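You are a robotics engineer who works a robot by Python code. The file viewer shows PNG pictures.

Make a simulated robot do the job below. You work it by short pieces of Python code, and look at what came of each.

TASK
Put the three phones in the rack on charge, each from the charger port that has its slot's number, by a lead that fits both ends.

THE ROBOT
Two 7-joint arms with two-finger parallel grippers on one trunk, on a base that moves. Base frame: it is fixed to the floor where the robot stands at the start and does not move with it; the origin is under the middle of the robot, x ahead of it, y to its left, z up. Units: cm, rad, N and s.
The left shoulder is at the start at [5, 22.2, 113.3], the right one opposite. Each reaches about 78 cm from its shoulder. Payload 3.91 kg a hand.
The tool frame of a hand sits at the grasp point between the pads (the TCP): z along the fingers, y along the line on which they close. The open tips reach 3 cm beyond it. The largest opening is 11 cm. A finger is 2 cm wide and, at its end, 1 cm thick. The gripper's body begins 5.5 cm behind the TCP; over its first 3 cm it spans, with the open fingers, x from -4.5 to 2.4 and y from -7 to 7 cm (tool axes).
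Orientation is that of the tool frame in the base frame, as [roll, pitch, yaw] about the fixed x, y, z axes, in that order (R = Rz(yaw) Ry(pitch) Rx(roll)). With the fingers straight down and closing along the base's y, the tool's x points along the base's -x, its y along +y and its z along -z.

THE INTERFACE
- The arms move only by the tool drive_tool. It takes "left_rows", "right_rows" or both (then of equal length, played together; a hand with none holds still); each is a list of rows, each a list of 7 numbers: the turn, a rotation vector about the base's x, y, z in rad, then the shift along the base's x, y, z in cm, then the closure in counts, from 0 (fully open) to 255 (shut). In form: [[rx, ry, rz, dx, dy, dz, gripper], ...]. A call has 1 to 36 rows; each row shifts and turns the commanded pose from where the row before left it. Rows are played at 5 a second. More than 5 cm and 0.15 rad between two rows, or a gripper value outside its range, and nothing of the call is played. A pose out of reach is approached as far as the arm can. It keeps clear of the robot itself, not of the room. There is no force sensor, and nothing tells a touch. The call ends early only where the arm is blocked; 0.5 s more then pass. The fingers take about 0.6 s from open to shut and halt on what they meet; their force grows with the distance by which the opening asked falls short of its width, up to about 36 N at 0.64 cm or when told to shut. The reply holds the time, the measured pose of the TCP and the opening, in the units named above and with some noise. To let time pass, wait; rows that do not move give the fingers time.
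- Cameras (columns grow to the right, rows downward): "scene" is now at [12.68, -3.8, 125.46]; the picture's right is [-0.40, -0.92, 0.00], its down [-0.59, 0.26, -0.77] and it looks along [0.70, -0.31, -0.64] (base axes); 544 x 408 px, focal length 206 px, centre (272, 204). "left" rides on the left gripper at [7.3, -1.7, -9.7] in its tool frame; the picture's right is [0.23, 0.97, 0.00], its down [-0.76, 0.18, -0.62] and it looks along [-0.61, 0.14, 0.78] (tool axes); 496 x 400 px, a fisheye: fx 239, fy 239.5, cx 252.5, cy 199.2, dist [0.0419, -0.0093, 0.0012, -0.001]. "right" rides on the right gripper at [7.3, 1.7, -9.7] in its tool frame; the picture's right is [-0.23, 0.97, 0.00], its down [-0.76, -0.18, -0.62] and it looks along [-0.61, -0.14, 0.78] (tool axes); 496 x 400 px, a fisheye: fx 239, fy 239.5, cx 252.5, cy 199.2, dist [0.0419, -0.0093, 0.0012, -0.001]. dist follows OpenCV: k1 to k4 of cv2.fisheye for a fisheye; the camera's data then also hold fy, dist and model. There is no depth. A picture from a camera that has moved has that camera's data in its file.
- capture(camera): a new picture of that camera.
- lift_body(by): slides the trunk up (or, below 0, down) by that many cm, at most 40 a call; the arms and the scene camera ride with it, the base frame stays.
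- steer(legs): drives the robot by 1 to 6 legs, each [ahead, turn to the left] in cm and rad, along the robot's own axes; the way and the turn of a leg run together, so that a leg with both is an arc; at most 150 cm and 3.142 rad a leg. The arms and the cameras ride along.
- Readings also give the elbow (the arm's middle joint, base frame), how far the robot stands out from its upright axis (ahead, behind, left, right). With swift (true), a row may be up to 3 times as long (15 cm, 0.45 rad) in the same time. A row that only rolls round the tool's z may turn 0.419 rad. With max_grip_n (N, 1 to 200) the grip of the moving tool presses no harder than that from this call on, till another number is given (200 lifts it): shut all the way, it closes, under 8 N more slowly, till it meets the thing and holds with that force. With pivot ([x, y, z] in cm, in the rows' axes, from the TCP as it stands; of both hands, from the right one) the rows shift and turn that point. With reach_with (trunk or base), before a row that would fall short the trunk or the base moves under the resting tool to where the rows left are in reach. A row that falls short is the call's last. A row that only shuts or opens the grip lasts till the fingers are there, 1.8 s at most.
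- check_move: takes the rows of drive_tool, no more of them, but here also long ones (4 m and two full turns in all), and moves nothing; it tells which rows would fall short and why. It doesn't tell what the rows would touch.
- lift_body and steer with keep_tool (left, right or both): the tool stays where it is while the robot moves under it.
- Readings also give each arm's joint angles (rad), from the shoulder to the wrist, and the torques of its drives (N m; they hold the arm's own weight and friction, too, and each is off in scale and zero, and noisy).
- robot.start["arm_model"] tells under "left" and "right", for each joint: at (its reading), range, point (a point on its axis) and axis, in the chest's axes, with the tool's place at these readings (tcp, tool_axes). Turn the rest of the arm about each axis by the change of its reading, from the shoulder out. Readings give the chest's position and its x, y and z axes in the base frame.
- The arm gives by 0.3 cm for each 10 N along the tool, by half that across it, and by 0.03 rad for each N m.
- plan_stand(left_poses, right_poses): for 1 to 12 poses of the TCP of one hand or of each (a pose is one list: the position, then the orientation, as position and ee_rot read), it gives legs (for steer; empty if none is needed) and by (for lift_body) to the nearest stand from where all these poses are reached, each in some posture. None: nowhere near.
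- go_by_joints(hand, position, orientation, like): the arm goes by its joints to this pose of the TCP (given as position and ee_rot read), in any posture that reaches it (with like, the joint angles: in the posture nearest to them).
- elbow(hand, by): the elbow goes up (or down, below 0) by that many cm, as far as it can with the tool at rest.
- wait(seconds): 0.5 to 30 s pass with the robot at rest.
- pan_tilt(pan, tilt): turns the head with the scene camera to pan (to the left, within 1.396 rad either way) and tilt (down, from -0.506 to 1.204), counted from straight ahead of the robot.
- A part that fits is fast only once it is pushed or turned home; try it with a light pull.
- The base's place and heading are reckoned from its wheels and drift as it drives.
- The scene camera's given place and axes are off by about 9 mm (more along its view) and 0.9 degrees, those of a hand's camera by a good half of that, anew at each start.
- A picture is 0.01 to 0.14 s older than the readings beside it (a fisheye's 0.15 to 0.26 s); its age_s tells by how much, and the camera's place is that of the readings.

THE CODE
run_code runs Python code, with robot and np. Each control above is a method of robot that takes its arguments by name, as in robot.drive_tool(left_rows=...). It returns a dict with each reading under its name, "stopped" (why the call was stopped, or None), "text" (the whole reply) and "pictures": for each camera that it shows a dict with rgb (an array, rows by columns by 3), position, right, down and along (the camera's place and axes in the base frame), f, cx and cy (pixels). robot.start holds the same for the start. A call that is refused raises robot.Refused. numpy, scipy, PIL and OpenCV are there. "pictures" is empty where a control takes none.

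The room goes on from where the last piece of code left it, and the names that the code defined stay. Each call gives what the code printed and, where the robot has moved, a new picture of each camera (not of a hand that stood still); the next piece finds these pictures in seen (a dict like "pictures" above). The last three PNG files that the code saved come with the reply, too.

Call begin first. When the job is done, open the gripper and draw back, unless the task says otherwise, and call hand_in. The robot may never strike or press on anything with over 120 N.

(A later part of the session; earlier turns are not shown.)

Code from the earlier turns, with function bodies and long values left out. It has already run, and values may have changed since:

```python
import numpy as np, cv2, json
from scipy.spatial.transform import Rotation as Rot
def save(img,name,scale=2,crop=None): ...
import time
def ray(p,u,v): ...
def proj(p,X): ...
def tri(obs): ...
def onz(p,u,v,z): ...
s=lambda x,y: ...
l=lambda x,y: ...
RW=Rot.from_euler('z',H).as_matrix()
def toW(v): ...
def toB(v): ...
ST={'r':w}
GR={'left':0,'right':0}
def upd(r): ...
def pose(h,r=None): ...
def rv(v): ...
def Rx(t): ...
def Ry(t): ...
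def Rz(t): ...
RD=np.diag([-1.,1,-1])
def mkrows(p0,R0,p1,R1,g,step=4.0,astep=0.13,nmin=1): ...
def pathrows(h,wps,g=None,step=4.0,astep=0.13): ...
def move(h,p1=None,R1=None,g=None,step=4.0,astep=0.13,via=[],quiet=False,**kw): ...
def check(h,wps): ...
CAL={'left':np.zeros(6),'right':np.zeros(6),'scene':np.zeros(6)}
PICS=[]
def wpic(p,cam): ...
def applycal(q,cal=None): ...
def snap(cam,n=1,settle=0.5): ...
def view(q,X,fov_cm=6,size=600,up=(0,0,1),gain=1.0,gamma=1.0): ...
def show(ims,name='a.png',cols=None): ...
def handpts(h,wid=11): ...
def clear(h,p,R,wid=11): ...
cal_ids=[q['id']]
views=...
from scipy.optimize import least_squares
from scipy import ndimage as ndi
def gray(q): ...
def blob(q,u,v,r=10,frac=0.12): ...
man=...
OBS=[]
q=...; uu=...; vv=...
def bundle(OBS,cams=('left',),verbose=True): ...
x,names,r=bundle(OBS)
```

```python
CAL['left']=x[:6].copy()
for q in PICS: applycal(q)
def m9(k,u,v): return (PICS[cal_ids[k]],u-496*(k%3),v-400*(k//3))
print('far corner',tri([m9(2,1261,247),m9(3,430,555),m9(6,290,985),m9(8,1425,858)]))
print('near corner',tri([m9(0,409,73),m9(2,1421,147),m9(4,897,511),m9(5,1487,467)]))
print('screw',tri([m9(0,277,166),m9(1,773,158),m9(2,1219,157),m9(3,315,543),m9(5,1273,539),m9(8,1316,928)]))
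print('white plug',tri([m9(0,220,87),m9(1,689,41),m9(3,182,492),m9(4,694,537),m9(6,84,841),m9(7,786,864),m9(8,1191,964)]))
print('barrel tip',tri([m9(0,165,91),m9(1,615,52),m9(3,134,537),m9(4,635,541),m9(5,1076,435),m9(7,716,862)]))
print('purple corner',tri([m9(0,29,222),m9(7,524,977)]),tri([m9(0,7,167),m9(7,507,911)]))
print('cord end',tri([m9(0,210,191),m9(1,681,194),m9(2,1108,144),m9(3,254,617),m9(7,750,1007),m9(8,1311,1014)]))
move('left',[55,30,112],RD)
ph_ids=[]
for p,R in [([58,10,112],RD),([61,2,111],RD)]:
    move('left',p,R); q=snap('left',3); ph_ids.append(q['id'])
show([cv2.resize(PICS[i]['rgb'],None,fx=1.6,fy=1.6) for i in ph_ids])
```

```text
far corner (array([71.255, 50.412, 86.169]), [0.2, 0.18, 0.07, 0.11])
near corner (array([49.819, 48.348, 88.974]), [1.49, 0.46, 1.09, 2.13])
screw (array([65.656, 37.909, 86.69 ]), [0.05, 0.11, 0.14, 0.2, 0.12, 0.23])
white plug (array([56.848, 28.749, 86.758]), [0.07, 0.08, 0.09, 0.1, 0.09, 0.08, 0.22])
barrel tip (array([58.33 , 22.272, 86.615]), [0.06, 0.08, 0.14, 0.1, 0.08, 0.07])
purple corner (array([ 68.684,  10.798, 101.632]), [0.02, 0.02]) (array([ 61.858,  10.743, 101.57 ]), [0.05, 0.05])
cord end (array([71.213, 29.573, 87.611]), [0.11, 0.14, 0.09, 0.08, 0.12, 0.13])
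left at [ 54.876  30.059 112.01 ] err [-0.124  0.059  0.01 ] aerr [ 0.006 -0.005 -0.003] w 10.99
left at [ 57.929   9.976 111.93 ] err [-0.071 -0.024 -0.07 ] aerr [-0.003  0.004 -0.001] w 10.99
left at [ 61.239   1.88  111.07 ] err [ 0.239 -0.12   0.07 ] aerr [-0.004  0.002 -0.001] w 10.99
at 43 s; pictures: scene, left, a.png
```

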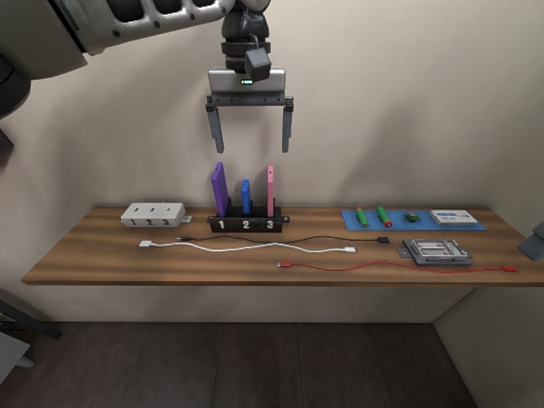

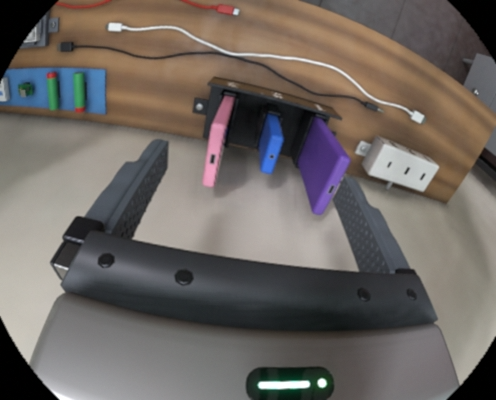

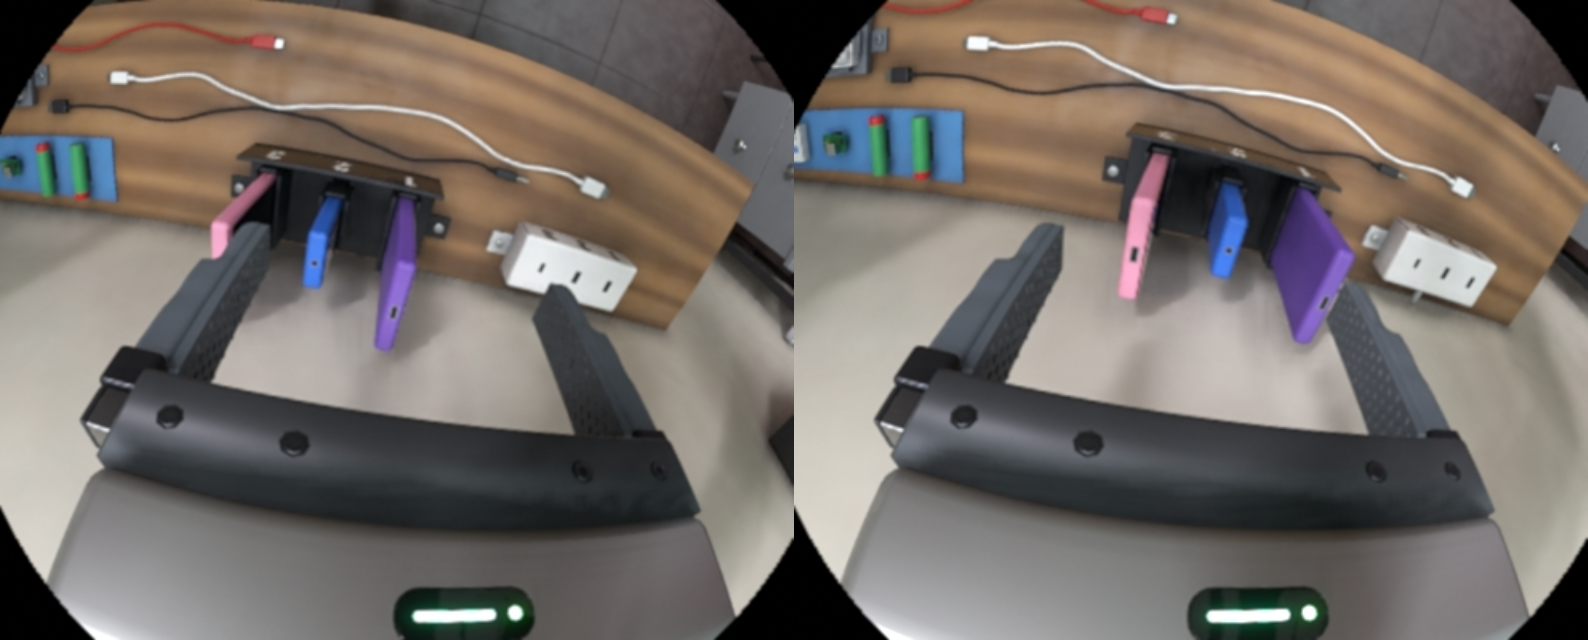

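```python
def m2(k,u,v): return (PICS[ph_ids[k]],(u-794*k+0.5)/1.6-0.5,(v+0.5)/1.6-0.5)
PH={}
PH[1]=tri([m2(0,394,313),m2(1,1325,303)]);PH[2]=tri([m2(0,314,263),m2(1,1229,250)])
print(PH, onz(*m2(1,1134,255),101))
print('redL',onz(*m2(0,264,42),86.6),onz(*m2(1,1155,15),86.6))
print('whiteR',onz(*m2(0,121,78),86.6),onz(*m2(1,978,44),86.6))
print('blackR',onz(*m2(0,60,106),86.6),onz(*m2(1,902,75),86.6))
C={1:x[6:9],2:x[9:12],3:x[12:15]}
q=PICS[cal_ids[8]]
show([view(q,C[1],3,400,up=(1,0,0),gamma=0.6),view(q,C[2],3,400,up=(1,0,0),gamma=0.6),view(q,C[3],3,400,up=(1,0,0),gamma=0.6),
 view(PICS[cal_ids[6]],[56.8,29.3,86.6],6,400,up=(1,0,0)),view(PICS[cal_ids[5]],[58.3,21,86.6],6,400,up=(1,0,0)),view(PICS[ph_ids[0]],PH[1][0],3,400,up=(1,0,0),gamma=0.6),
 view(PICS[ph_ids[1]],PH[2][0],3,400,up=(1,0,0),gamma=0.6),view(PICS[ph_ids[1]],onz(*m2(1,1134,255),101),3,400,up=(1,0,0),gamma=0.6)],cols=4)
```

```text
{1: (array([ 65.415,  10.842, 101.654]), [0.04, 0.04]), 2: (array([65.268,  4.724, 97.565]), [0.03, 0.03])} [ 65.067  -1.33  101.   ]
redL [50.7   -4.086 86.6  ] [50.685 -4.242 86.6  ]
whiteR [ 54.363 -19.276  86.6  ] [ 54.359 -19.643  86.6  ]
blackR [ 57.061 -28.504  86.6  ] [ 57.117 -28.485  86.6  ]
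at 43 s; pictures: a.png
```

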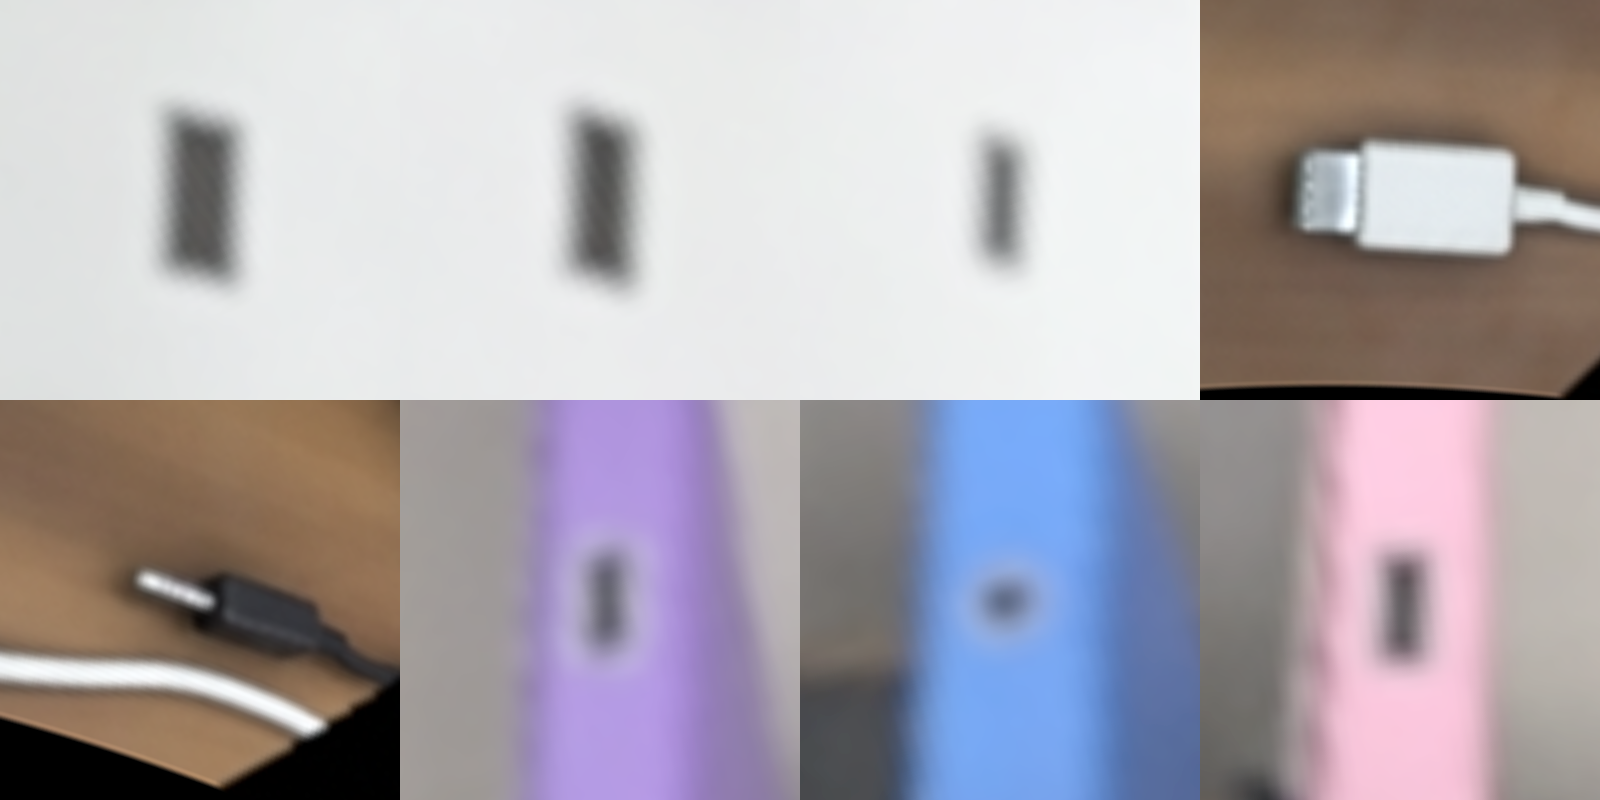

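```python
move('left',[52,-2,93],RD,via=[([50,0,111],RD)])
qa=snap('left',3)
move('left',[53,-2,92],Ry(-0.3)@RD)
qb=snap('left',3)
move('left',[48,20,108],RD,via=[([50,0,105],RD)])
move('right',[55,-24,94],RD,via=[([50,-30,105],RD)])
qc=snap('right',3)
show([view(qa,[50.7,-4.2,86.6],6,500,up=(1,0,0)),view(qb,[50.7,-4.2,86.6],6,500,up=(1,0,0)),view(qc,[54.4,-19.5,86.6],6,500,up=(1,0,0)),view(qc,[57.1,-28.5,86.6],6,500,up=(1,0,0))],cols=2)
```

```text
left at [51.824 -1.928 93.14 ] err [-0.176  0.072  0.14 ] aerr [ 0.009  0.002 -0.002] w 10.99
left at [53.11  -1.913 91.96 ] err [ 0.11   0.087 -0.04 ] aerr [ 0.001  0.001 -0.002] w 10.99
left at [ 47.833  20.404 108.09 ] err [-0.167  0.404  0.09 ] aerr [-0.007 -0.002  0.007] w 10.99
right at [ 55.126 -23.98   94.2  ] err [0.126 0.02  0.2  ] aerr [-0.002  0.001 -0.001] w 11.01
at 52 s; pictures: scene, right, left, a.png
```

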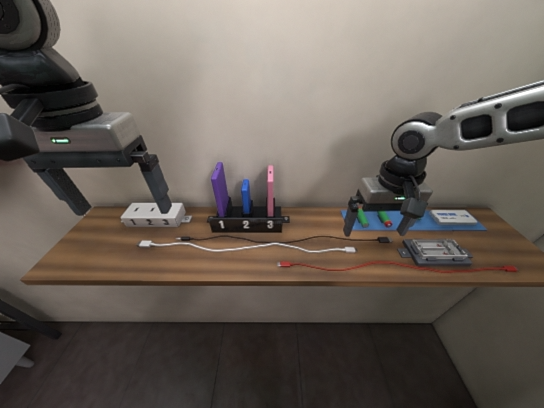

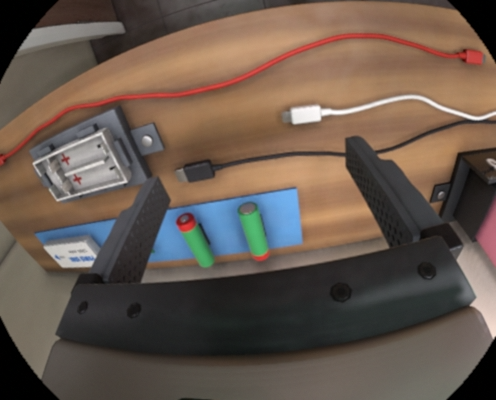

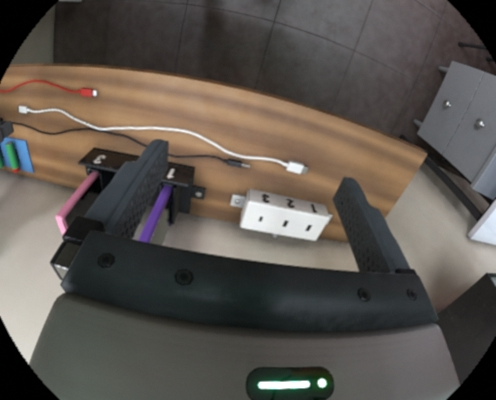

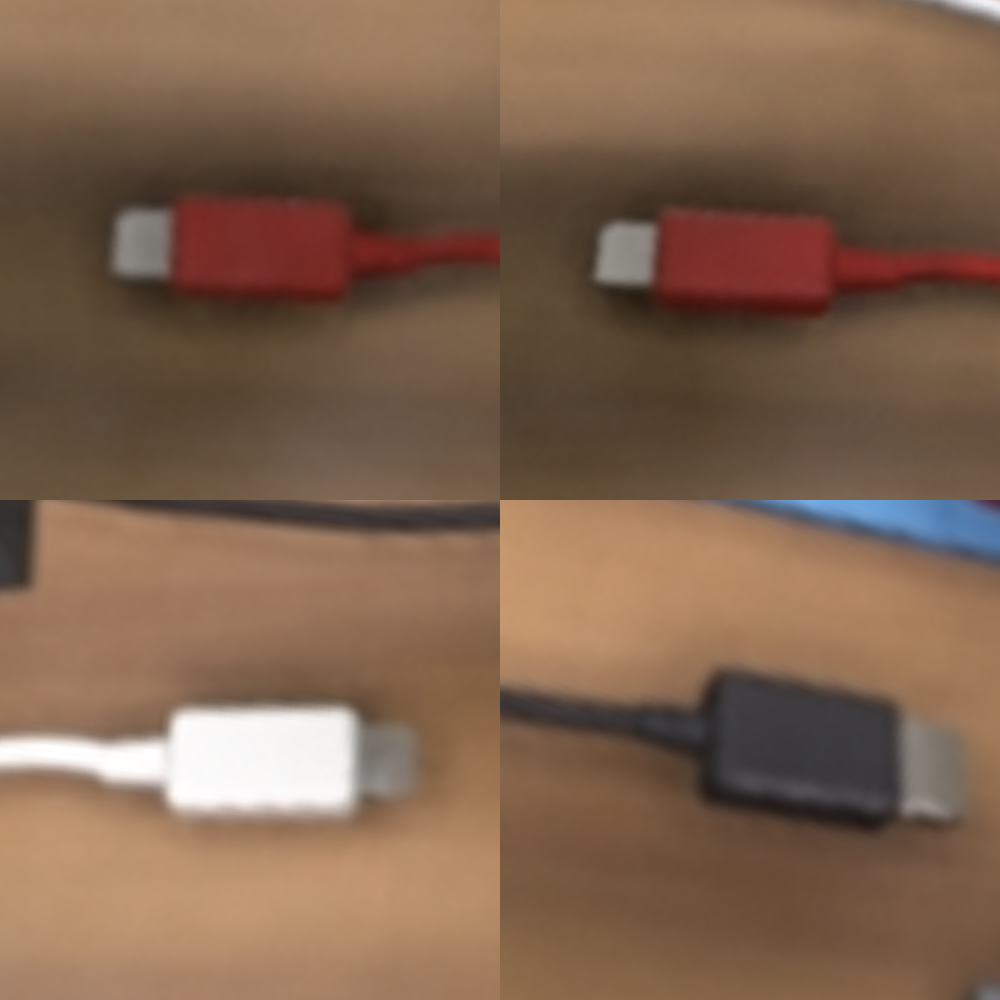

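```python
rc_ids=[qc['id']]
views=[([55,-55,94],RD),([56,-40,96],Rz(-0.6)@RD),([56,-38,96],Rz(0.5)@RD),([58,-36,95],Ry(-0.4)@RD),([57,-38,97],Rx(0.45)@RD),([57,-36,97],Rx(-0.45)@RD),([56,-34,98],Rz(1.3)@RD),([54,-36,104],Ry(0.2)@RD)]
for p,R in views: print(clear('right',p,R))
print(check('right',views))
for p,R in views:
    r=move('right',p,R)
    if r['stopped']: break
    q=snap('right',3); rc_ids.append(q['id'])
show([PICS[i] for i in rc_ids],'a.png',3)
show([view(PICS[rc_ids[1]],[52.5,-55,86.6],10,700,up=(1,0,0))],'b.png')
```

```text
{'amax': np.float64(60.0), 'zmin': np.float64(91.0), 'bmin': np.float64(-62.1), 'bmax': np.float64(-47.9)}
{'amax': np.float64(63.7), 'zmin': np.float64(93.0), 'bmin': np.float64(-48.3), 'bmax': np.float64(-30.8)}
{'amax': np.float64(63.3), 'zmin': np.float64(93.0), 'bmin': np.float64(-45.3), 'bmax': np.float64(-29.7)}
{'amax': np.float64(60.1), 'zmin': np.float64(91.8), 'bmin': np.float64(-43.1), 'bmax': np.float64(-28.9)}
{'amax': np.float64(62.0), 'zmin': np.float64(91.5), 'bmin': np.float64(-52.5), 'bmax': np.float64(-30.8)}
{'amax': np.float64(62.0), 'zmin': np.float64(91.5), 'bmin': np.float64(-43.2), 'bmax': np.float64(-21.5)}
{'amax': np.float64(63.9), 'zmin': np.float64(95.0), 'bmin': np.float64(-43.7), 'bmax': np.float64(-27.8)}
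{'amax': np.float64(63.5), 'zmin': np.float64(100.9), 'bmin': np.float64(-43.1), 'bmax': np.float64(-28.9)}
every row is in reach
right at [ 54.576 -55.253  94.09 ] err [-0.424 -0.253  0.09 ] aerr [ 0.004 -0.001  0.   ] w 11.01
right at [ 56.111 -39.5    95.66 ] err [ 0.111  0.5   -0.34 ] aerr [-0.003  0.003 -0.005] w 11.01
right at [ 56.242 -38.343  96.15 ] err [ 0.242 -0.343  0.15 ] aerr [-0.001 -0.001  0.003] w 11.01
right at [ 57.883 -35.897  95.01 ] err [-0.117  0.103  0.01 ] aerr [-0.002  0.002 -0.003] w 11.01
right at [ 56.918 -38.038  97.14 ] err [-0.082 -0.038  0.14 ] aerr [ 0.005 -0.008 -0.001] w 11.01
right at [ 57.066 -36.01   96.8  ] err [ 0.066 -0.01  -0.2  ] aerr [-0.001  0.    -0.004] w 11.01
right at [ 56.163 -34.062  98.1  ] err [ 0.163 -0.062  0.1  ] aerr [-0.004 -0.002  0.001] w 11.01
right at [ 53.923 -36.06  103.96 ] err [-0.077 -0.06  -0.04 ] aerr [ 0.005  0.003 -0.002] w 11.01
at 71 s; pictures: scene, right, a.png, b.png
```

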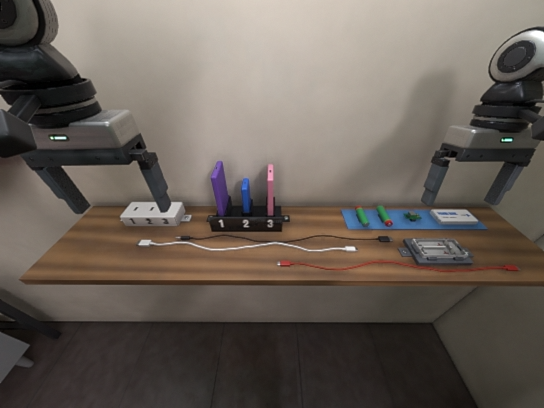

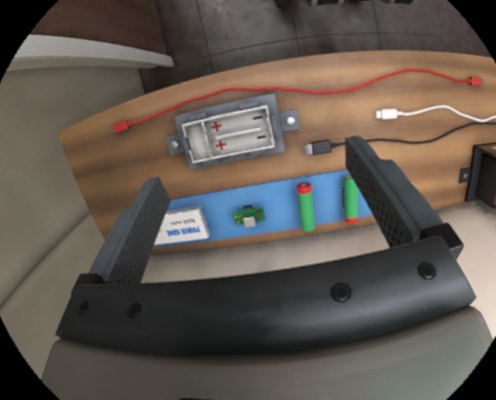

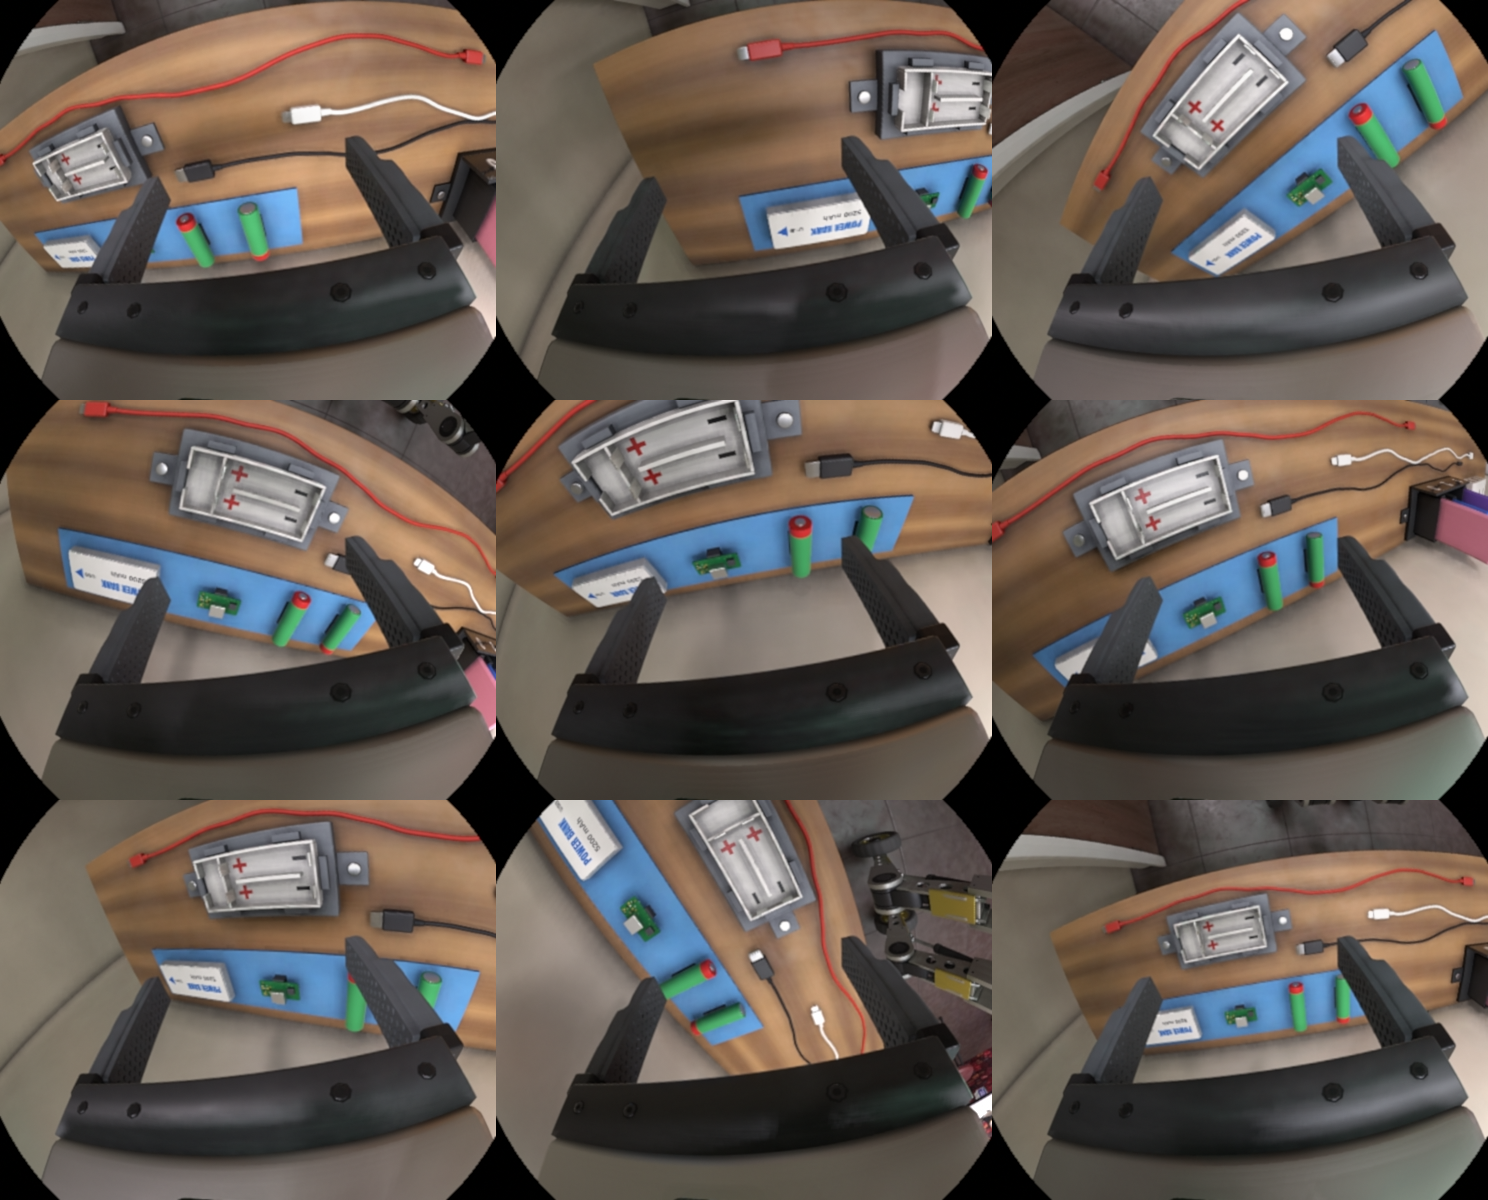

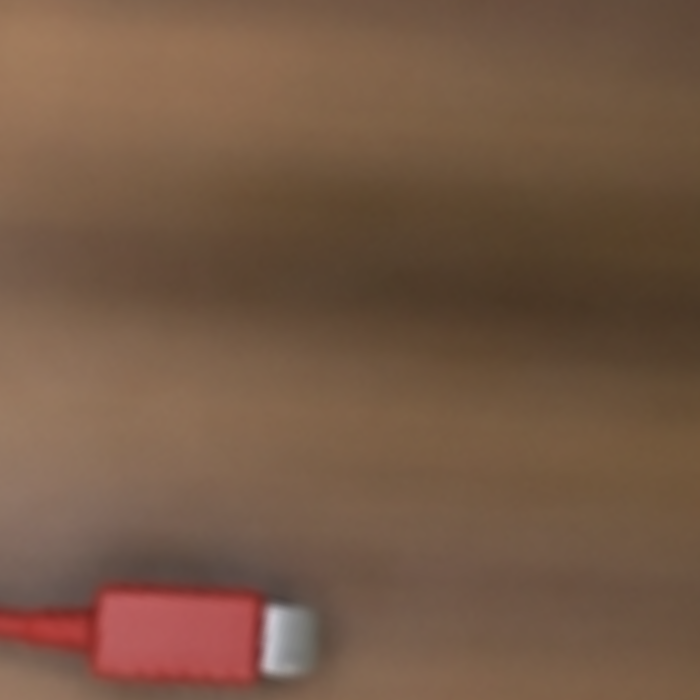

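```python
def cent(w_,u,v,r):
    u0,v0=int(round(u)),int(round(v))
    w=w_[v0-r:v0+r+1,u0-r:u0+r+1]
    bg=np.percentile(w,30); mx=w[r-2:r+3,r-2:r+3].max()
    d=np.clip((w-bg)/(mx-bg),0,1)
    lab,n=ndi.label(d>0.4); k=lab[r-2:r+3,r-2:r+3].max()
    m=ndi.binary_dilation(lab==k,iterations=1)
    d=np.clip((d-0.2)/0.5,0,1)*m
    yy,xx=np.mgrid[-r:r+1,-r:r+1]
    return u0+(d*xx).sum()/d.sum(), v0+(d*yy).sum()/d.sum()
man={0:{'p1':(65,160),'p2':(77,179)},
2:{'p1':(1195,107),'p2':(1217,126),'m1':(1239,59),'m2':(1264,83)},
3:{'p1':(240,474),'p2':(232,502),'m1':(301,493),'m2':(290,518)},
4:{'p1':(636,447),'p2':(653,477),'m1':(717,419),'m2':(727,451)},
5:{'p1':(1143,497),'p2':(1153,523),'m1':(1201,481),'m2':(1209,504)},
6:{'p1':(240,864),'p2':(245,890),'m1':(297,858),'m2':(301,885)},
7:{'p1':(755,834),'p2':(727,848),'m1':(782,889),'m2':(755,899)},
8:{'p1':(1209,926),'p2':(1213,945),'m1':(1249,919),'m2':(1252,936)}}
OBSR=[]
for k,d in man.items():
    q=PICS[rc_ids[k]]; f=q['rgb'].astype(np.float32)
    for n,(u,v) in d.items():
        u-=496*(k%3); v-=400*(k//3)
        if n[0]=='p': uu,vv=cent(f[...,0]-f[...,1],u,v,11 if k in(2,3,4,5,6,7) else 7)
        else: continue
        OBSR.append((q['id'],n,uu,vv))
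for k,(u,v) in {0:(147,141),2:(1286,34),3:(334,518),4:(785,421),5:(1243,475),6:(354,868),7:(785,926),8:(1283,919)}.items():
    q=PICS[rc_ids[k]]; u-=496*(k%3); v-=400*(k//3)
    OBSR.append((q['id'],'s',*cent(gray(q),u,v,9)))
# views of the phones
pr_ids=[]
views=[([55,-15,110],Rz(0.9)@RD),([59,3,109],Rz(0.5)@RD),([60,4,108],Rz(1.3)@RD)]
for p,R in views: print(clear('right',p,R))
move('left',[45,38,108],RD)
print(check('right',views))
for p,R in views:
    r=move('right',p,R)
    if r['stopped']: break
    q=snap('right',3); pr_ids.append(q['id'])
xr,nr,rr=bundle(OBSR,('right',))
print(rr.T)
show([cv2.resize(PICS[i]['rgb'],None,fx=1.5,fy=1.5) for i in pr_ids],'a.png',2)
```

```text
{'amax': np.float64(63.3), 'zmin': np.float64(107.0), 'bmin': np.float64(-23.4), 'bmax': np.float64(-7.1)}
{'amax': np.float64(66.3), 'zmin': np.float64(106.0), 'bmin': np.float64(-4.3), 'bmax': np.float64(11.3)}
{'amax': np.float64(67.9), 'zmin': np.float64(105.0), 'bmin': np.float64(-5.7), 'bmax': np.float64(10.2)}
left at [ 44.985  37.713 107.87 ] err [-0.015 -0.287 -0.13 ] aerr [ 0.005 -0.006 -0.009] w 10.99
right hand would fall short: row 5, 6, 7, 8, 9 (row 5: joint 1, 2 at its end (1 is at the shoulder); short by 8.2 cm and 0.175 rad; another posture of the arm reaches the last pose; with reach_with the robot looks for a place from which the rows are in reach)
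right at [ 54.816 -14.817 109.9  ] err [-0.184  0.183 -0.1  ] aerr [ 0.002 -0.007 -0.004] w 11.01
right at [ 55.035 -13.762 109.81 ] err [ -3.965 -16.762   0.81 ] aerr [-0.004 -0.004  0.367] w 11.01
right at [ 55.069 -13.774 109.79 ] err [ -4.931 -17.774   1.79 ] aerr [-0.002 -0.005 -0.433] w 11.01
rms 0.5530222484691834
right [0.0116, 0.0005, 0.0014, 0.135, -0.2227, 0.8366] [0.004 0.003 0.003 0.071 0.082 0.047]
p1 [ 52.015 -40.353  87.2  ] [0.036 0.038 0.074]
p2 [ 54.248 -40.412  87.197] [0.039 0.038 0.075]
s [ 53.26  -31.915  86.275] [0.04  0.034 0.074]
[[-0.021  0.02   0.153  0.04  -1.454 -1.463  0.31   0.329 -0.324 -0.373  0.044  0.023  0.591  0.675 -0.134 -0.055  0.256  0.048 -0.489 -0.653 -0.263  0.268
   1.512  0.276]
 [ 0.162  0.372 -0.421 -0.385  0.108  0.379  0.105 -0.062 -0.758 -0.639  0.601  0.386 -0.02  -0.128  0.035  0.153  0.68  -1.415 -0.039  0.378 -0.836  0.596
  -0.142 -0.098]]
at 77 s; pictures: scene, right, left, a.png
```

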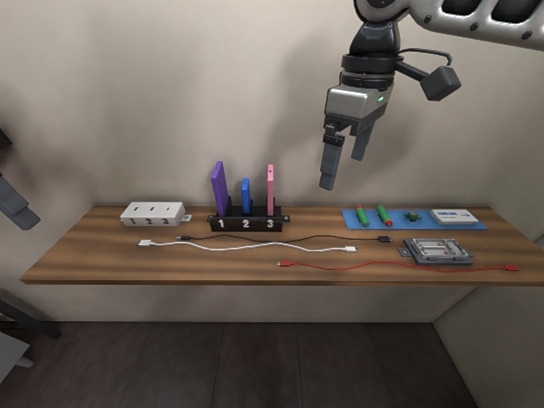

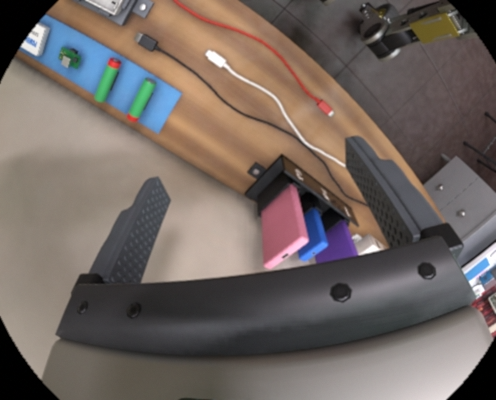

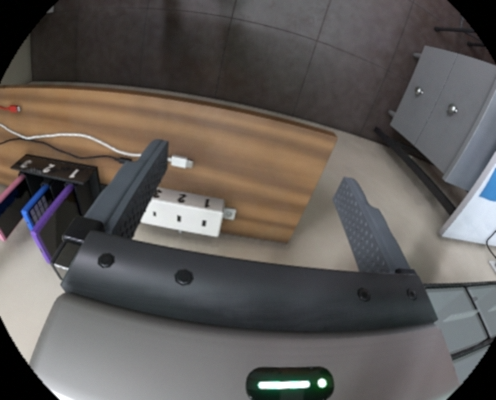

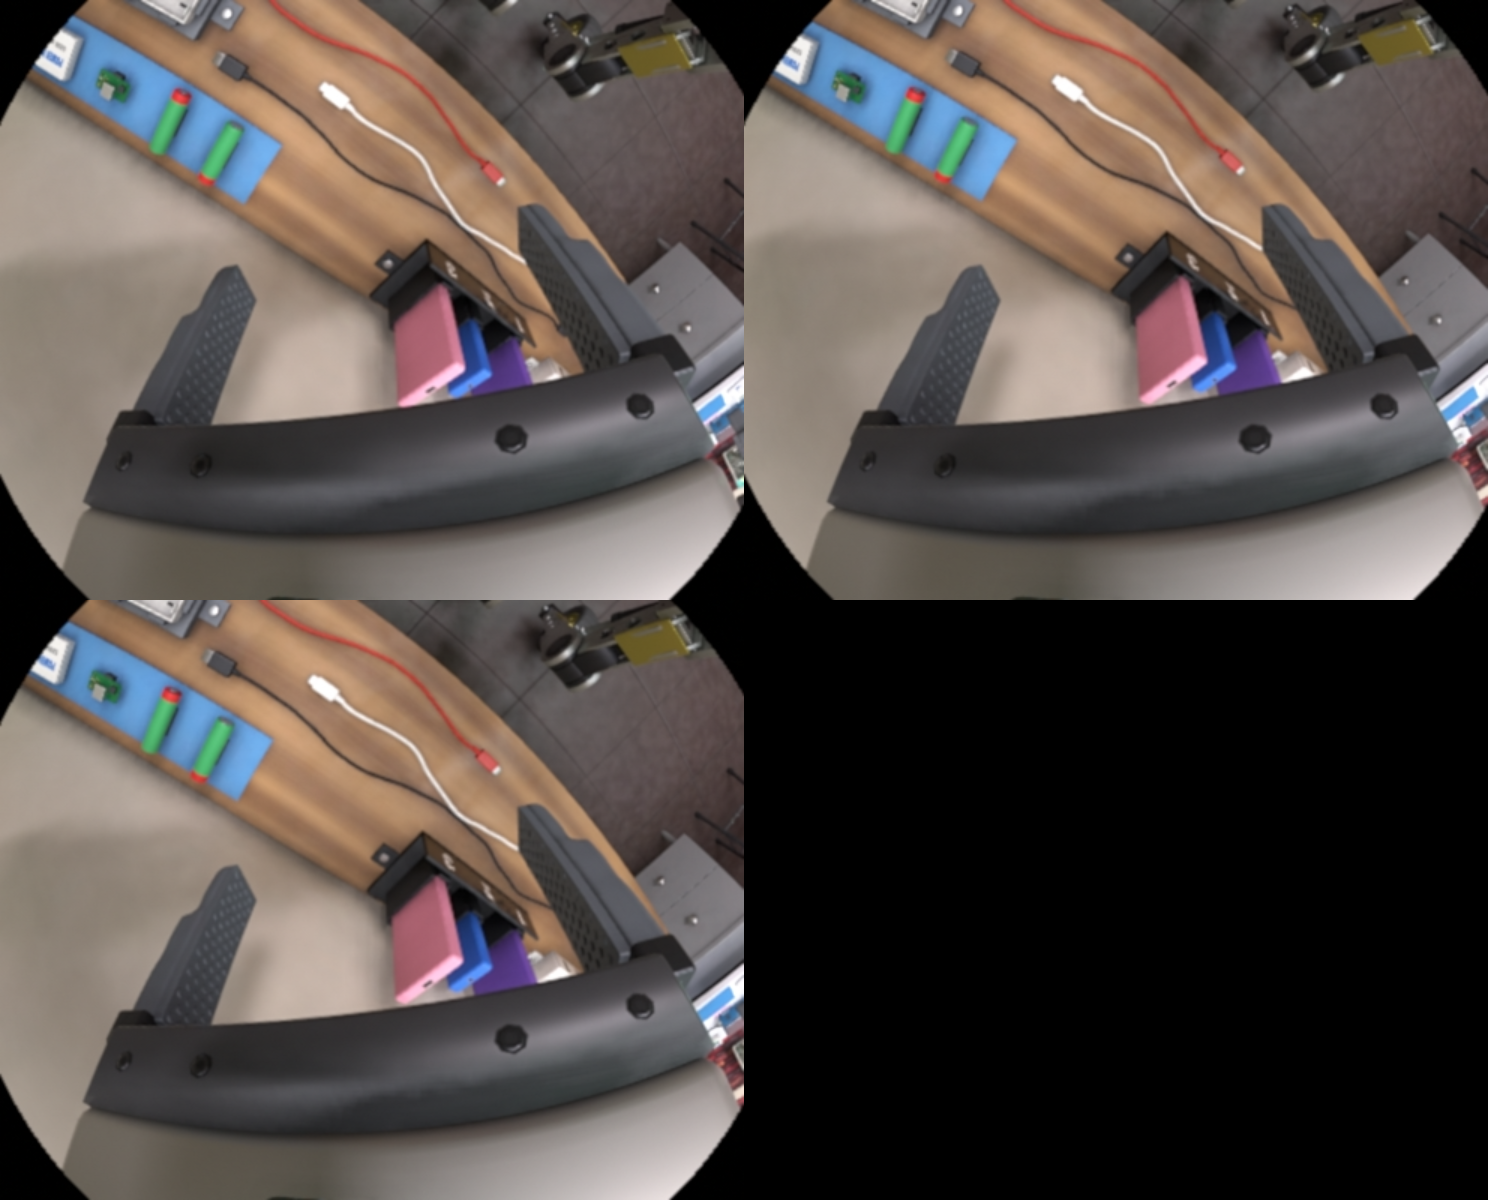

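```python
CAL['right']=xr[:6].copy()
for q in PICS: applycal(q)
print(ST['r']['text'])
AM=robot.start['arm_model']
def chest(r=None):
    r=r or ST['r']
    return toW(r['chest position']), RW.T@np.array(r['chest axes']).T
def fk(h,q,ch=None,full=False):
    m=AM[h]; R=np.eye(3); t=np.zeros(3); pts=[];axs=[]
    for i in range(7):
        a=np.array(m['axis'][i],float); a/=np.linalg.norm(a); p=np.array(m['point'][i],float)
        pts.append(R@p+t); axs.append(R@a)
        th=q[i]-m['at'][i]; K=np.array([[0,-a[2],a[1]],[a[2],0,-a[0]],[-a[1],a[0],0]])
        Ri=np.eye(3)+np.sin(th)*K+(1-np.cos(th))*K@K
        t=R@(p-Ri@p)+t; R=R@Ri
    P_=R@np.array(m['tcp'])+t; Rt=R@np.array(m['tool_axes']).T
    cp,cR=ch or chest()
    if full: return cR@P_+cp, cR@Rt, np.array(pts)@cR.T+cp, np.array(axs)@cR.T
    return cR@P_+cp, cR@Rt
for h in('left','right'):
    p,R=fk(h,ST['r'][h+'_joint angles']); pm,Rm=pose(h)
    print(h,p-pm,Rot.from_matrix(R@Rm.T).as_rotvec())
print(chest())
def ik(h,p,R,q0,ch=None,it=120,center=0.0):
    rg=np.array(AM[h]['range']); lo,hi=rg[:,0]+0.03,rg[:,1]-0.03; q=np.clip(np.array(q0,float),lo,hi); ch=ch or chest()
    mid=rg.mean(1); half=(rg[:,1]-rg[:,0])/2
    for k in range(it):
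        P_,Rt,pts,axs=fk(h,q,ch,True)
        e=np.concatenate([(np.array(p)-P_)/30,Rot.from_matrix(R@Rt.T).as_rotvec()])
        if np.linalg.norm(e)<1e-3 and (center==0 or k>40): break
        J=np.vstack([np.cross(axs,P_-pts).T/30,axs.T])
        Ji=J.T@np.linalg.inv(J@J.T+1e-3*np.eye(6))
        dq=Ji@e
        if center and k<40:
            s=(q-mid)/half; dq+=-(np.eye(7)-Ji@J)@(center*s**5)
        n=np.abs(dq).max()
        if n>0.3: dq*=0.3/n
        q=np.clip(q+dq,lo,hi)
    marg=np.minimum(q-rg[:,0],rg[:,1]-q).min()
    return q,np.linalg.norm(e),marg
def iks(h,p,R,n=12,ch=None,seed=0):
    rng=np.random.default_rng(seed); rg=np.array(AM[h]['range']); out=[]
    for k in range(n):
        q,e,m=ik(h,p,R,rng.uniform(rg[:,0],rg[:,1]),ch,center=0.5)
        if e<5e-3 and not any(np.abs(q-o[0]).max()<0.3 for o in out): out.append((q,m,fk(h,q,ch,True)[2][3]))
    return sorted(out,key=lambda o:-o[1])
RI=Ry(-np.pi/4)@RD
for nm,p,R in [('ins c1',[64,33.9,93],RI),('ins ph3',[64,-1.3,105],RI)]:
    print(nm)
    for o in iks('left',p,R): print('  ',o[0],round(o[1],2),o[2])
```

```text
time_s: 77.0
left_position: [52.88, 25.52, 107.88]
left_ee_rot: [3.135, 0.004, 2.89]
left_gripper_width: 10.99
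left_joint angles: [2.063, 1.389, -1.646, 1.948, 1.805, -1.916, 0.59]
left_joint torques: [6.56, -5.19, 6.95, -0.94, 0.1, -0.09, 0.15]
left_elbow: [33.79, 44.4, 116.5]
right_position: [50.03, -26.82, 109.79]
right_ee_rot: [-3.136, 0.001, -2.522]
right_gripper_width: 11.01
right_joint angles: [-1.145, 2.56, 1.491, 1.599, 1.927, -1.714, 0.161]
right_joint torques: [13.24, 1.03, 5.78, -1.62, 0.0, -0.04, 0.11]
right_elbow: [28.45, -45.44, 123.96]
trunk travel left (down, up): [-37.5, 10.7]
robot x, y, heading: [9.9, -2.41, -0.246]
stands out: [51.1, 29.3, 57.3, 43.3]
chest position: [9.76, -2.52, 113.32]
chest axes: [[0.9693, -0.2457, 0.0], [0.2457, 0.9693, 0.0], [0.0, 0.0, 1.0]]
head pan, tilt: [0.0, 0.698]
left [ 0.065 -0.085 -0.043] [ 0.     0.    -0.002]
right [ 0.024  0.099 -0.045] [0.002 0.    0.   ]
(array([ 10.08 ,  -0.057, 113.32 ]), array([[ 1.   ,  0.001,  0.   ],
       [-0.001,  1.   ,  0.   ],
       [ 0.   ,  0.   ,  1.   ]]))
ins c1
   [ 0.75   1.128 -0.788  1.871  0.79  -1.038  0.705] 0.64 [ 25.729  48.426 104.026]
   [ 1.18   1.223 -1.332  1.871 -2.306  0.896 -2.274] 0.56 [ 26.392  49.45  109.199]
   [ 1.996 -0.371  2.338  1.871 -0.832 -0.912 -1.901] 0.03 [ 41.401  12.666 123.708]
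ins ph3
   [ 1.933  0.199 -1.825  1.643 -2.028  1.29  -1.577] 0.6 [ 42.926  26.115 123.31 ]
   [ 0.836 -0.36  -0.465  1.643  2.832  1.844 -2.72 ] 0.03 [36.718 10.817 96.18 ]
at 77 s; pictures: none, as the robot has not moved
```

```python
def frame(x,z):
    x=np.array(x,float);z=np.array(z,float);x/=np.linalg.norm(x);z/=np.linalg.norm(z)
    return np.stack([x,np.cross(z,x),z],1)
RAr=Rz(np.pi/2)@RD; RAl=Rz(-np.pi/2)@RD
RBr=frame([-1,-1,0],[1,-1,0]); RBl=frame([1,1,0],[1,-1,0])
tests=[('right','pick RR',[48.5,-50,89.2],RAr),('right','pick KA',[57,-24,89.2],RAr),('right','pick WA',[56.5,24,89.2],RAl),('right','pick WA x',[56.5,24,89.2],RAr),('right','pick RL',[50.7,-9,89.2],RAl),
('right','hold r',[50,10,103],RAr),('right','hold l',[46,10,103],Rz(np.pi)@RD),('right','hold l2',[46,10,103],RD),
('left','take r',[48,7,100],RBr),('left','take l',[48,12,100],RBl),('left','ins c1',[64,33.9,93],RI),('left','ins ph3',[64,-1.3,105],RI),
('right','view c',[60,20,95],Rx(0.6)@RAr),('right','view ph3',[60,-12,108],Rx(0.6)@RAr)]
qn={'right':[1.9,0.6,-1.65,1.6,1.9,-1.7,0.16],'left':[1.9,0.6,-1.65,1.6,1.9,-1.7,0.16]}
for ch in [(np.array([15,10,113.3]),np.eye(3)),(np.array([13,10,105.]),np.eye(3))]:
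    print(ch[0])
    for h,nm,p,R in tests:
        o=iks(h,p,R,8,ch)
        print(' ',h,nm,*['\n      %s %.2f %s'%(np.round(a[0],2),a[1],np.round(a[2])) for a in o[:3]])
```

```text
[ 15.   10.  113.3]
  right pick RR 
      [ 1.64  0.27  1.81  1.39  1.45  1.33 -0.06] 0.67 [ 48. -22. 115.] 
      [-0.38  1.47  0.33  1.39 -1.65  1.5   1.35] 0.51 [ 21. -42. 110.] 
      [-0.88  2.53 -0.74  1.39 -2.79 -0.79 -2.72] 0.04 [ 39. -30. 127.]
  right pick KA 
      [ 1.27  1.19 -1.36  1.82 -1.7   1.52  2.19] 0.48 [ 32. -39. 110.] 
      [-0.83  2.29  0.34  1.82 -1.18  0.9   2.1 ] 0.28 [ 36. -34. 125.] 
      [ 2.05 -0.34  2.36  1.82 -1.95 -0.91 -2.72] 0.06 [ 46.  -3. 125.]
  right pick WA 
      [ 1.54 -0.23 -1.71  1.13 -1.54  1.43 -0.21] 0.17 [ 48.  -3. 112.]
  right pick WA x
  right pick RL 
      [ 1.53  0.94 -1.71  2.15 -1.69  1.44 -0.35] 0.36 [ 39. -35. 112.] 
      [-0.98  2.46  0.66  2.15 -1.42  0.92 -0.36] 0.10 [ 41. -30. 125.]
  right hold r
  right hold l
  right hold l2 
      [ 2.01  0.28 -1.68  1.99 -1.18  1.43 -1.49] 0.53 [ 46. -19. 125.]
  left take r 
      [-0.35 -0.08 -0.55  2.47 -2.73  0.75 -2.14] 0.04 [11. 29. 85.] 
      [-0.09  0.27 -0.75  2.47  0.01 -0.65  1.7 ] 0.04 [19. 39. 84.]
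  left take l
  left ins c1 
      [ 1.21  1.1  -1.41  2.15 -2.52  1.17 -1.93] 0.34 [ 34.  58. 108.]
  left ins ph3 
      [ 1.97 -0.12 -1.81  1.5  -1.94  1.36 -1.44] 0.28 [ 47.  27. 124.]
  right view c
  right view ph3 
      [-0.64  2.3   0.58  1.65 -0.42  1.14  1.83] 0.26 [ 34. -34. 129.] 
      [ 2.39 -0.34  2.37  1.65 -1.97 -1.65 -2.46] 0.06 [ 41.  -4. 133.]
[ 13.  10. 105.]
  right pick RR 
      [1.85 0.25 1.76 1.32 1.24 1.4  0.05] 0.61 [ 45. -22. 113.] 
      [-0.23  1.96 -0.18  1.32 -1.08  1.29  1.26] 0.60 [ 22. -40. 115.] 
      [ 0.85  1.52 -0.7   1.32 -1.64  1.71  1.35] 0.30 [ 21. -42. 104.]
  right pick KA 
      [ 1.69  1.14 -1.62  1.74 -1.51  1.62  2.17] 0.38 [ 32. -38. 107.] 
      [-0.7   2.29  0.44  1.74 -1.06  1.14  2.02] 0.28 [ 32. -34. 119.] 
      [ 2.19 -0.37  2.29  1.74 -2.13 -1.09 -2.58] 0.03 [ 42.  -3. 120.]
  right pick WA 
      [ 1.74 -0.25 -1.7   1.03 -1.34  1.51 -0.31] 0.15 [ 46.  -3. 110.]
  right pick WA x
  right pick RL 
      [ 1.72  0.92 -1.63  2.08 -1.46  1.58 -0.41] 0.43 [ 37. -35. 108.] 
      [-0.81  2.42  0.77  2.08 -1.17  1.12 -0.53] 0.14 [ 36. -31. 120.]
  right hold r
  right hold l
  right hold l2 
      [ 2.17  0.28 -1.63  1.8  -0.98  1.55 -1.65] 0.46 [ 42. -19. 121.]
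  left take r
  left take l
  left ins c1 
      [ 1.57  1.07 -1.52  2.1  -2.24  1.23 -2.01] 0.41 [ 34.  57. 105.]
  left ins ph3 
      [ 2.1  -0.12 -1.73  1.33 -1.79  1.39 -1.65] 0.28 [ 43.  27. 119.]
  right view c
  right view ph3 
      [-0.64  2.38  0.73  1.41 -0.38  1.37  1.89] 0.19 [ 33. -32. 122.] 
      [ 2.44 -0.31  2.3   1.41 -1.99 -1.83 -2.27] 0.09 [ 38.  -5. 126.]
at 77 s; pictures: none, as the robot has not moved
```

```python
s2=np.sqrt(.5)
def A_pose(F,E,cam,t=0.7,off=0.45):
    e1,e2,e3=E.T
    return F+off*e1+(3-t/2+0.08)*e3, frame(cam*e1,-e3)
def B_pose(F,E,side,back=0.25):
    e1,e2,e3=E.T
    z=s2*(e1+side*e2); x=s2*(e1-side*e2)
    return F-back*e1-x-3*z, frame(x,z)
E0=np.stack([[0,-1,0],[1,0,0],[0,0,1]],1).astype(float)  # plug lying, pointing right
ch=(np.array([14,10,113.3]),np.eye(3))
qL0=[1.5,0.8,-1.5,1.8,0.9,-1.0,1.2]; qR0=[1.5,0.8,-1.6,1.9,1.4,-1.4,0]
t0=time.time(); res=[]
import itertools
for a,z,phi,yaw,pit in itertools.product([52,56],[100,106],[0.5,0.8,1.1],[-0.6,-0.3,0],[0,-0.4]):
    E=Rz(yaw)@Ry(pit)@Rx(phi)@E0; F=np.array([a,10,z])
    pB,RB=B_pose(F,E,1); pA,RA=A_pose(F,E,1)
    ql,el,ml=ik('left',pB,RB,qL0,ch,center=0.5,it=60)
    qr,er,mr=ik('right',pA,RA,qR0,ch,center=0.5,it=60)
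    if el<5e-3 and er<5e-3: res.append((min(ml,mr),a,z,phi,yaw,pit,ql,qr,clear('left',pB,RB,3),clear('right',pA,RA,3)))
res.sort(key=lambda r:-r[0])
print(time.time()-t0,len(res))
for r in res[:14]: print(np.round(r[:6],2),np.round(r[6],2),np.round(r[7],2),r[8]['amax'],r[8]['zmin'],r[9]['amax'],r[9]['zmin'])
```

```text
4.2148284912109375 53
[  0.45  56.   100.     0.5   -0.6    0.  ] [ 0.86  0.83 -0.91  2.07  1.64 -0.7   0.75] [ 1.63  0.59 -1.44  2.04  1.45 -1.25  0.51] 61.2 96.4 61.6 99.1
[  0.43  56.   106.     0.5   -0.6    0.  ] [ 1.    0.82 -0.86  2.08  1.67 -0.79  0.89] [ 1.78  0.57 -1.41  1.98  1.62 -1.31  0.48] 61.2 102.4 61.6 105.1
[  0.38  56.   106.     0.5   -0.6   -0.4 ] [ 0.59  0.73 -0.6   2.13  1.68 -0.61  0.39] [ 1.97  0.46 -1.59  2.13  1.34 -1.37  0.66] 61.7 99.9 58.2 104.2
[  0.33  56.   100.     0.5   -0.6   -0.4 ] [ 1.3   0.98 -1.67  2.06  0.57  0.23  1.63] [ 1.81  0.45 -1.65  2.18  1.14 -1.37  0.73] 61.7 93.9 58.2 98.2
[  0.32  56.   106.     0.8   -0.6    0.  ] [ 1.28  0.83 -1.07  2.13  1.51 -0.88  0.99] [ 1.56  0.73 -1.27  2.19  1.34 -1.11  0.55] 61.1 104.4 60.0 104.8
[  0.29  56.   100.     0.8   -0.6    0.  ] [ 1.14  0.85 -1.12  2.14  1.39 -0.77  0.94] [ 1.36  0.74 -1.29  2.23  1.14 -1.07  0.55] 61.1 98.4 60.0 98.8
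[  0.29  52.   100.     0.5   -0.6    0.  ] [ 0.92  0.95 -1.04  2.23  1.57 -0.57  0.89] [ 1.67  0.61 -1.46  2.19  1.43 -1.25  0.65] 57.2 96.4 57.6 99.1
[  0.27  52.   106.     0.5   -0.6    0.  ] [ 1.06  0.93 -0.96  2.25  1.63 -0.68  1.02] [ 1.82  0.6  -1.41  2.12  1.63 -1.3   0.61] 57.2 102.4 57.6 105.1
[  0.24  56.   106.     1.1   -0.3    0.  ] [ 1.6   0.69 -1.3   2.28  1.08 -1.21  1.57] [ 1.16  0.85 -1.01  2.15  1.55 -0.82 -0.08] 58.2 105.1 61.1 101.8
[  0.23  56.   100.     0.5   -0.3   -0.4 ] [ 0.52  0.85 -0.87  2.28  0.46 -0.31  1.42] [ 1.65  0.58 -1.5   2.18  1.17 -1.27  0.3 ] 58.5 93.9 58.6 98.2
[  0.23  52.   106.     0.5   -0.6   -0.4 ] [ 1.46  1.08 -1.68  2.29  0.85  0.1   1.48] [ 2.04  0.45 -1.59  2.25  1.39 -1.39  0.79] 57.7 99.9 54.2 104.2
[  0.23  56.   100.     0.5   -0.3    0.  ] [ 0.83  0.86 -0.96  2.29  0.9  -0.67  1.52] [ 1.56  0.6  -1.37  1.95  1.6  -1.26  0.08] 58.1 96.4 62.6 99.1
[  0.21  56.   106.     1.1    0.     0.  ] [ 1.76  0.55 -1.45  2.3   0.97 -1.43  2.01] [ 1.    0.65 -0.74  1.91  1.82 -1.16 -0.55] 57.4 105.1 63.0 101.8
[  0.21  56.   106.     0.8   -0.3    0.  ] [ 1.31  0.8  -1.1   2.3   1.05 -1.02  1.58] [ 1.44  0.73 -1.14  2.05  1.61 -1.12  0.04] 58.2 104.4 61.8 104.8
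at 77 s; pictures: none, as the robot has not moved
```

```python
OFF=np.zeros(3)
def pW(v): return RW.T@(np.array(v,float)-OFF)
def pB_(v): return RW@np.array(v,float)+OFF
def pose(h,r=None):
    r=r or ST['r']
    return pW(r[h+'_position']), RW.T@Rot.from_euler('xyz',r[h+'_ee_rot']).as_matrix()
def chest(r=None):
    r=r or ST['r']
    return pW(r['chest position']), RW.T@np.array(r['chest axes']).T
def wpic(p,cam):
    q=dict(p); q['cam']=cam
    Rc=np.stack([toW(p['right']),toW(p['down']),toW(p['along'])],1)
    U,_,Vt=np.linalg.svd(Rc); q['R0']=U@Vt; q['p0']=pW(p['position'])
    return applycal(q)
class Short(Exception): pass
def move(h,p1=None,R1=None,g=None,step=4.0,astep=0.13,via=[],quiet=False,chk=True,**kw):
    rows,p,R=pathrows(h,list(via)+[(p1,R1)],g,step,astep)
    if chk and len(rows)>2:
        t=check(h,list(via)+[(p1,R1)])
        if 'every row is in reach' not in t: raise Short(t)
    if g is not None: GR[h]=g
    for i in range(0,len(rows),36):
        r=upd(robot.drive_tool(**{h+'_rows':rows[i:i+36]},**kw))
        if r['stopped']:
            print('STOPPED',r['stopped']); raise Short(r['stopped'])
    pm,Rm=pose(h)
    e=pm-p; ea=Rot.from_matrix(Rm@R.T).as_rotvec()
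    if not quiet or np.linalg.norm(e)>0.5: print(h,'at',pm,'err',e,'aerr',ea,'w',r[h+'_gripper_width'],'q',np.round(r[h+'_joint angles'],2))
    if np.linalg.norm(e)>1.5 or np.linalg.norm(ea)>0.1: raise Short(r['text'])
    return r
def gbj(h,p,R,like=None):
    kw={} if like is None else {'like':[float(v) for v in like]}
    r=upd(robot.go_by_joints(hand=h,position=[float(v) for v in pB_(p)],orientation=[float(v) for v in Rot.from_matrix(RW@R).as_euler('xyz')],**kw))
    print(h,'gbj',r['stopped'],pose(h)[0],r[h+'_joint angles'])
move('right',[42,-30,110],RD)
q,e,m=ik('right',[42,-25,108],RD,[1.8,1.0,-1.6,2.0,1.5,-1.6,0.8],center=0.3); print(q,e,m)
gbj('right',[42,-25,108],RD,q)
move('left',[42,25,108],RD)
print(ST['r']['text'])
```

```text
right at [ 42.012 -29.803 110.2  ] err [0.012 0.197 0.2  ] aerr [ 0.006 -0.007 -0.002] w 11.01 q [-0.62  1.9   1.1   2.12  2.04 -1.79  0.86]
[ 2.097  1.155 -1.634  2.191  1.993 -1.783  1.074] 3.34782773679869e-07 0.22372165860973303
right gbj None [ 42.031 -24.971 108.02 ] [2.004, 1.157, -1.536, 2.194, 1.972, -1.812, 1.089]
left at [ 41.891  25.073 107.88 ] err [-0.109  0.073 -0.12 ] aerr [0.002 0.002 0.002] w 10.99 q [ 2.09  1.16 -1.63  2.2   1.98 -1.78  1.08]
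time_s: 85.5
left_position: [46.75, 14.07, 107.88]
left_ee_rot: [3.14, -0.002, 2.897]
left_gripper_width: 10.99
left_joint angles: [2.087, 1.161, -1.634, 2.197, 1.984, -1.782, 1.079]
left_joint torques: [6.65, -4.43, 6.61, -2.07, 0.2, 0.01, 0.11]
left_elbow: [38.35, 40.68, 120.27]
right_position: [34.63, -34.53, 108.04]
right_ee_rot: [-3.141, 0.0, 2.893]
right_gripper_width: 11.01
right_joint angles: [2.021, 1.159, -1.557, 2.194, 1.974, -1.805, 1.084]
right_joint torques: [7.8, -1.98, 4.94, -1.53, 0.05, -0.07, 0.05]
right_elbow: [14.61, -54.06, 119.45]
left joints allow a turn about the tool's z of: [4.014, -1.92]
trunk travel left (down, up): [-37.5, 10.7]
robot x, y, heading: [9.9, -2.41, -0.246]
stands out: [36.6, 29.3, 54.9, 54.8]
chest position: [9.84, -2.43, 113.51]
chest axes: [[0.9694, -0.2457, 0.0], [0.2457, 0.9694, -0.0001], [0.0, 0.0001, 1.0]]
head pan, tilt: [0.0, 0.698]
at 85 s; pictures: scene, right, left
```

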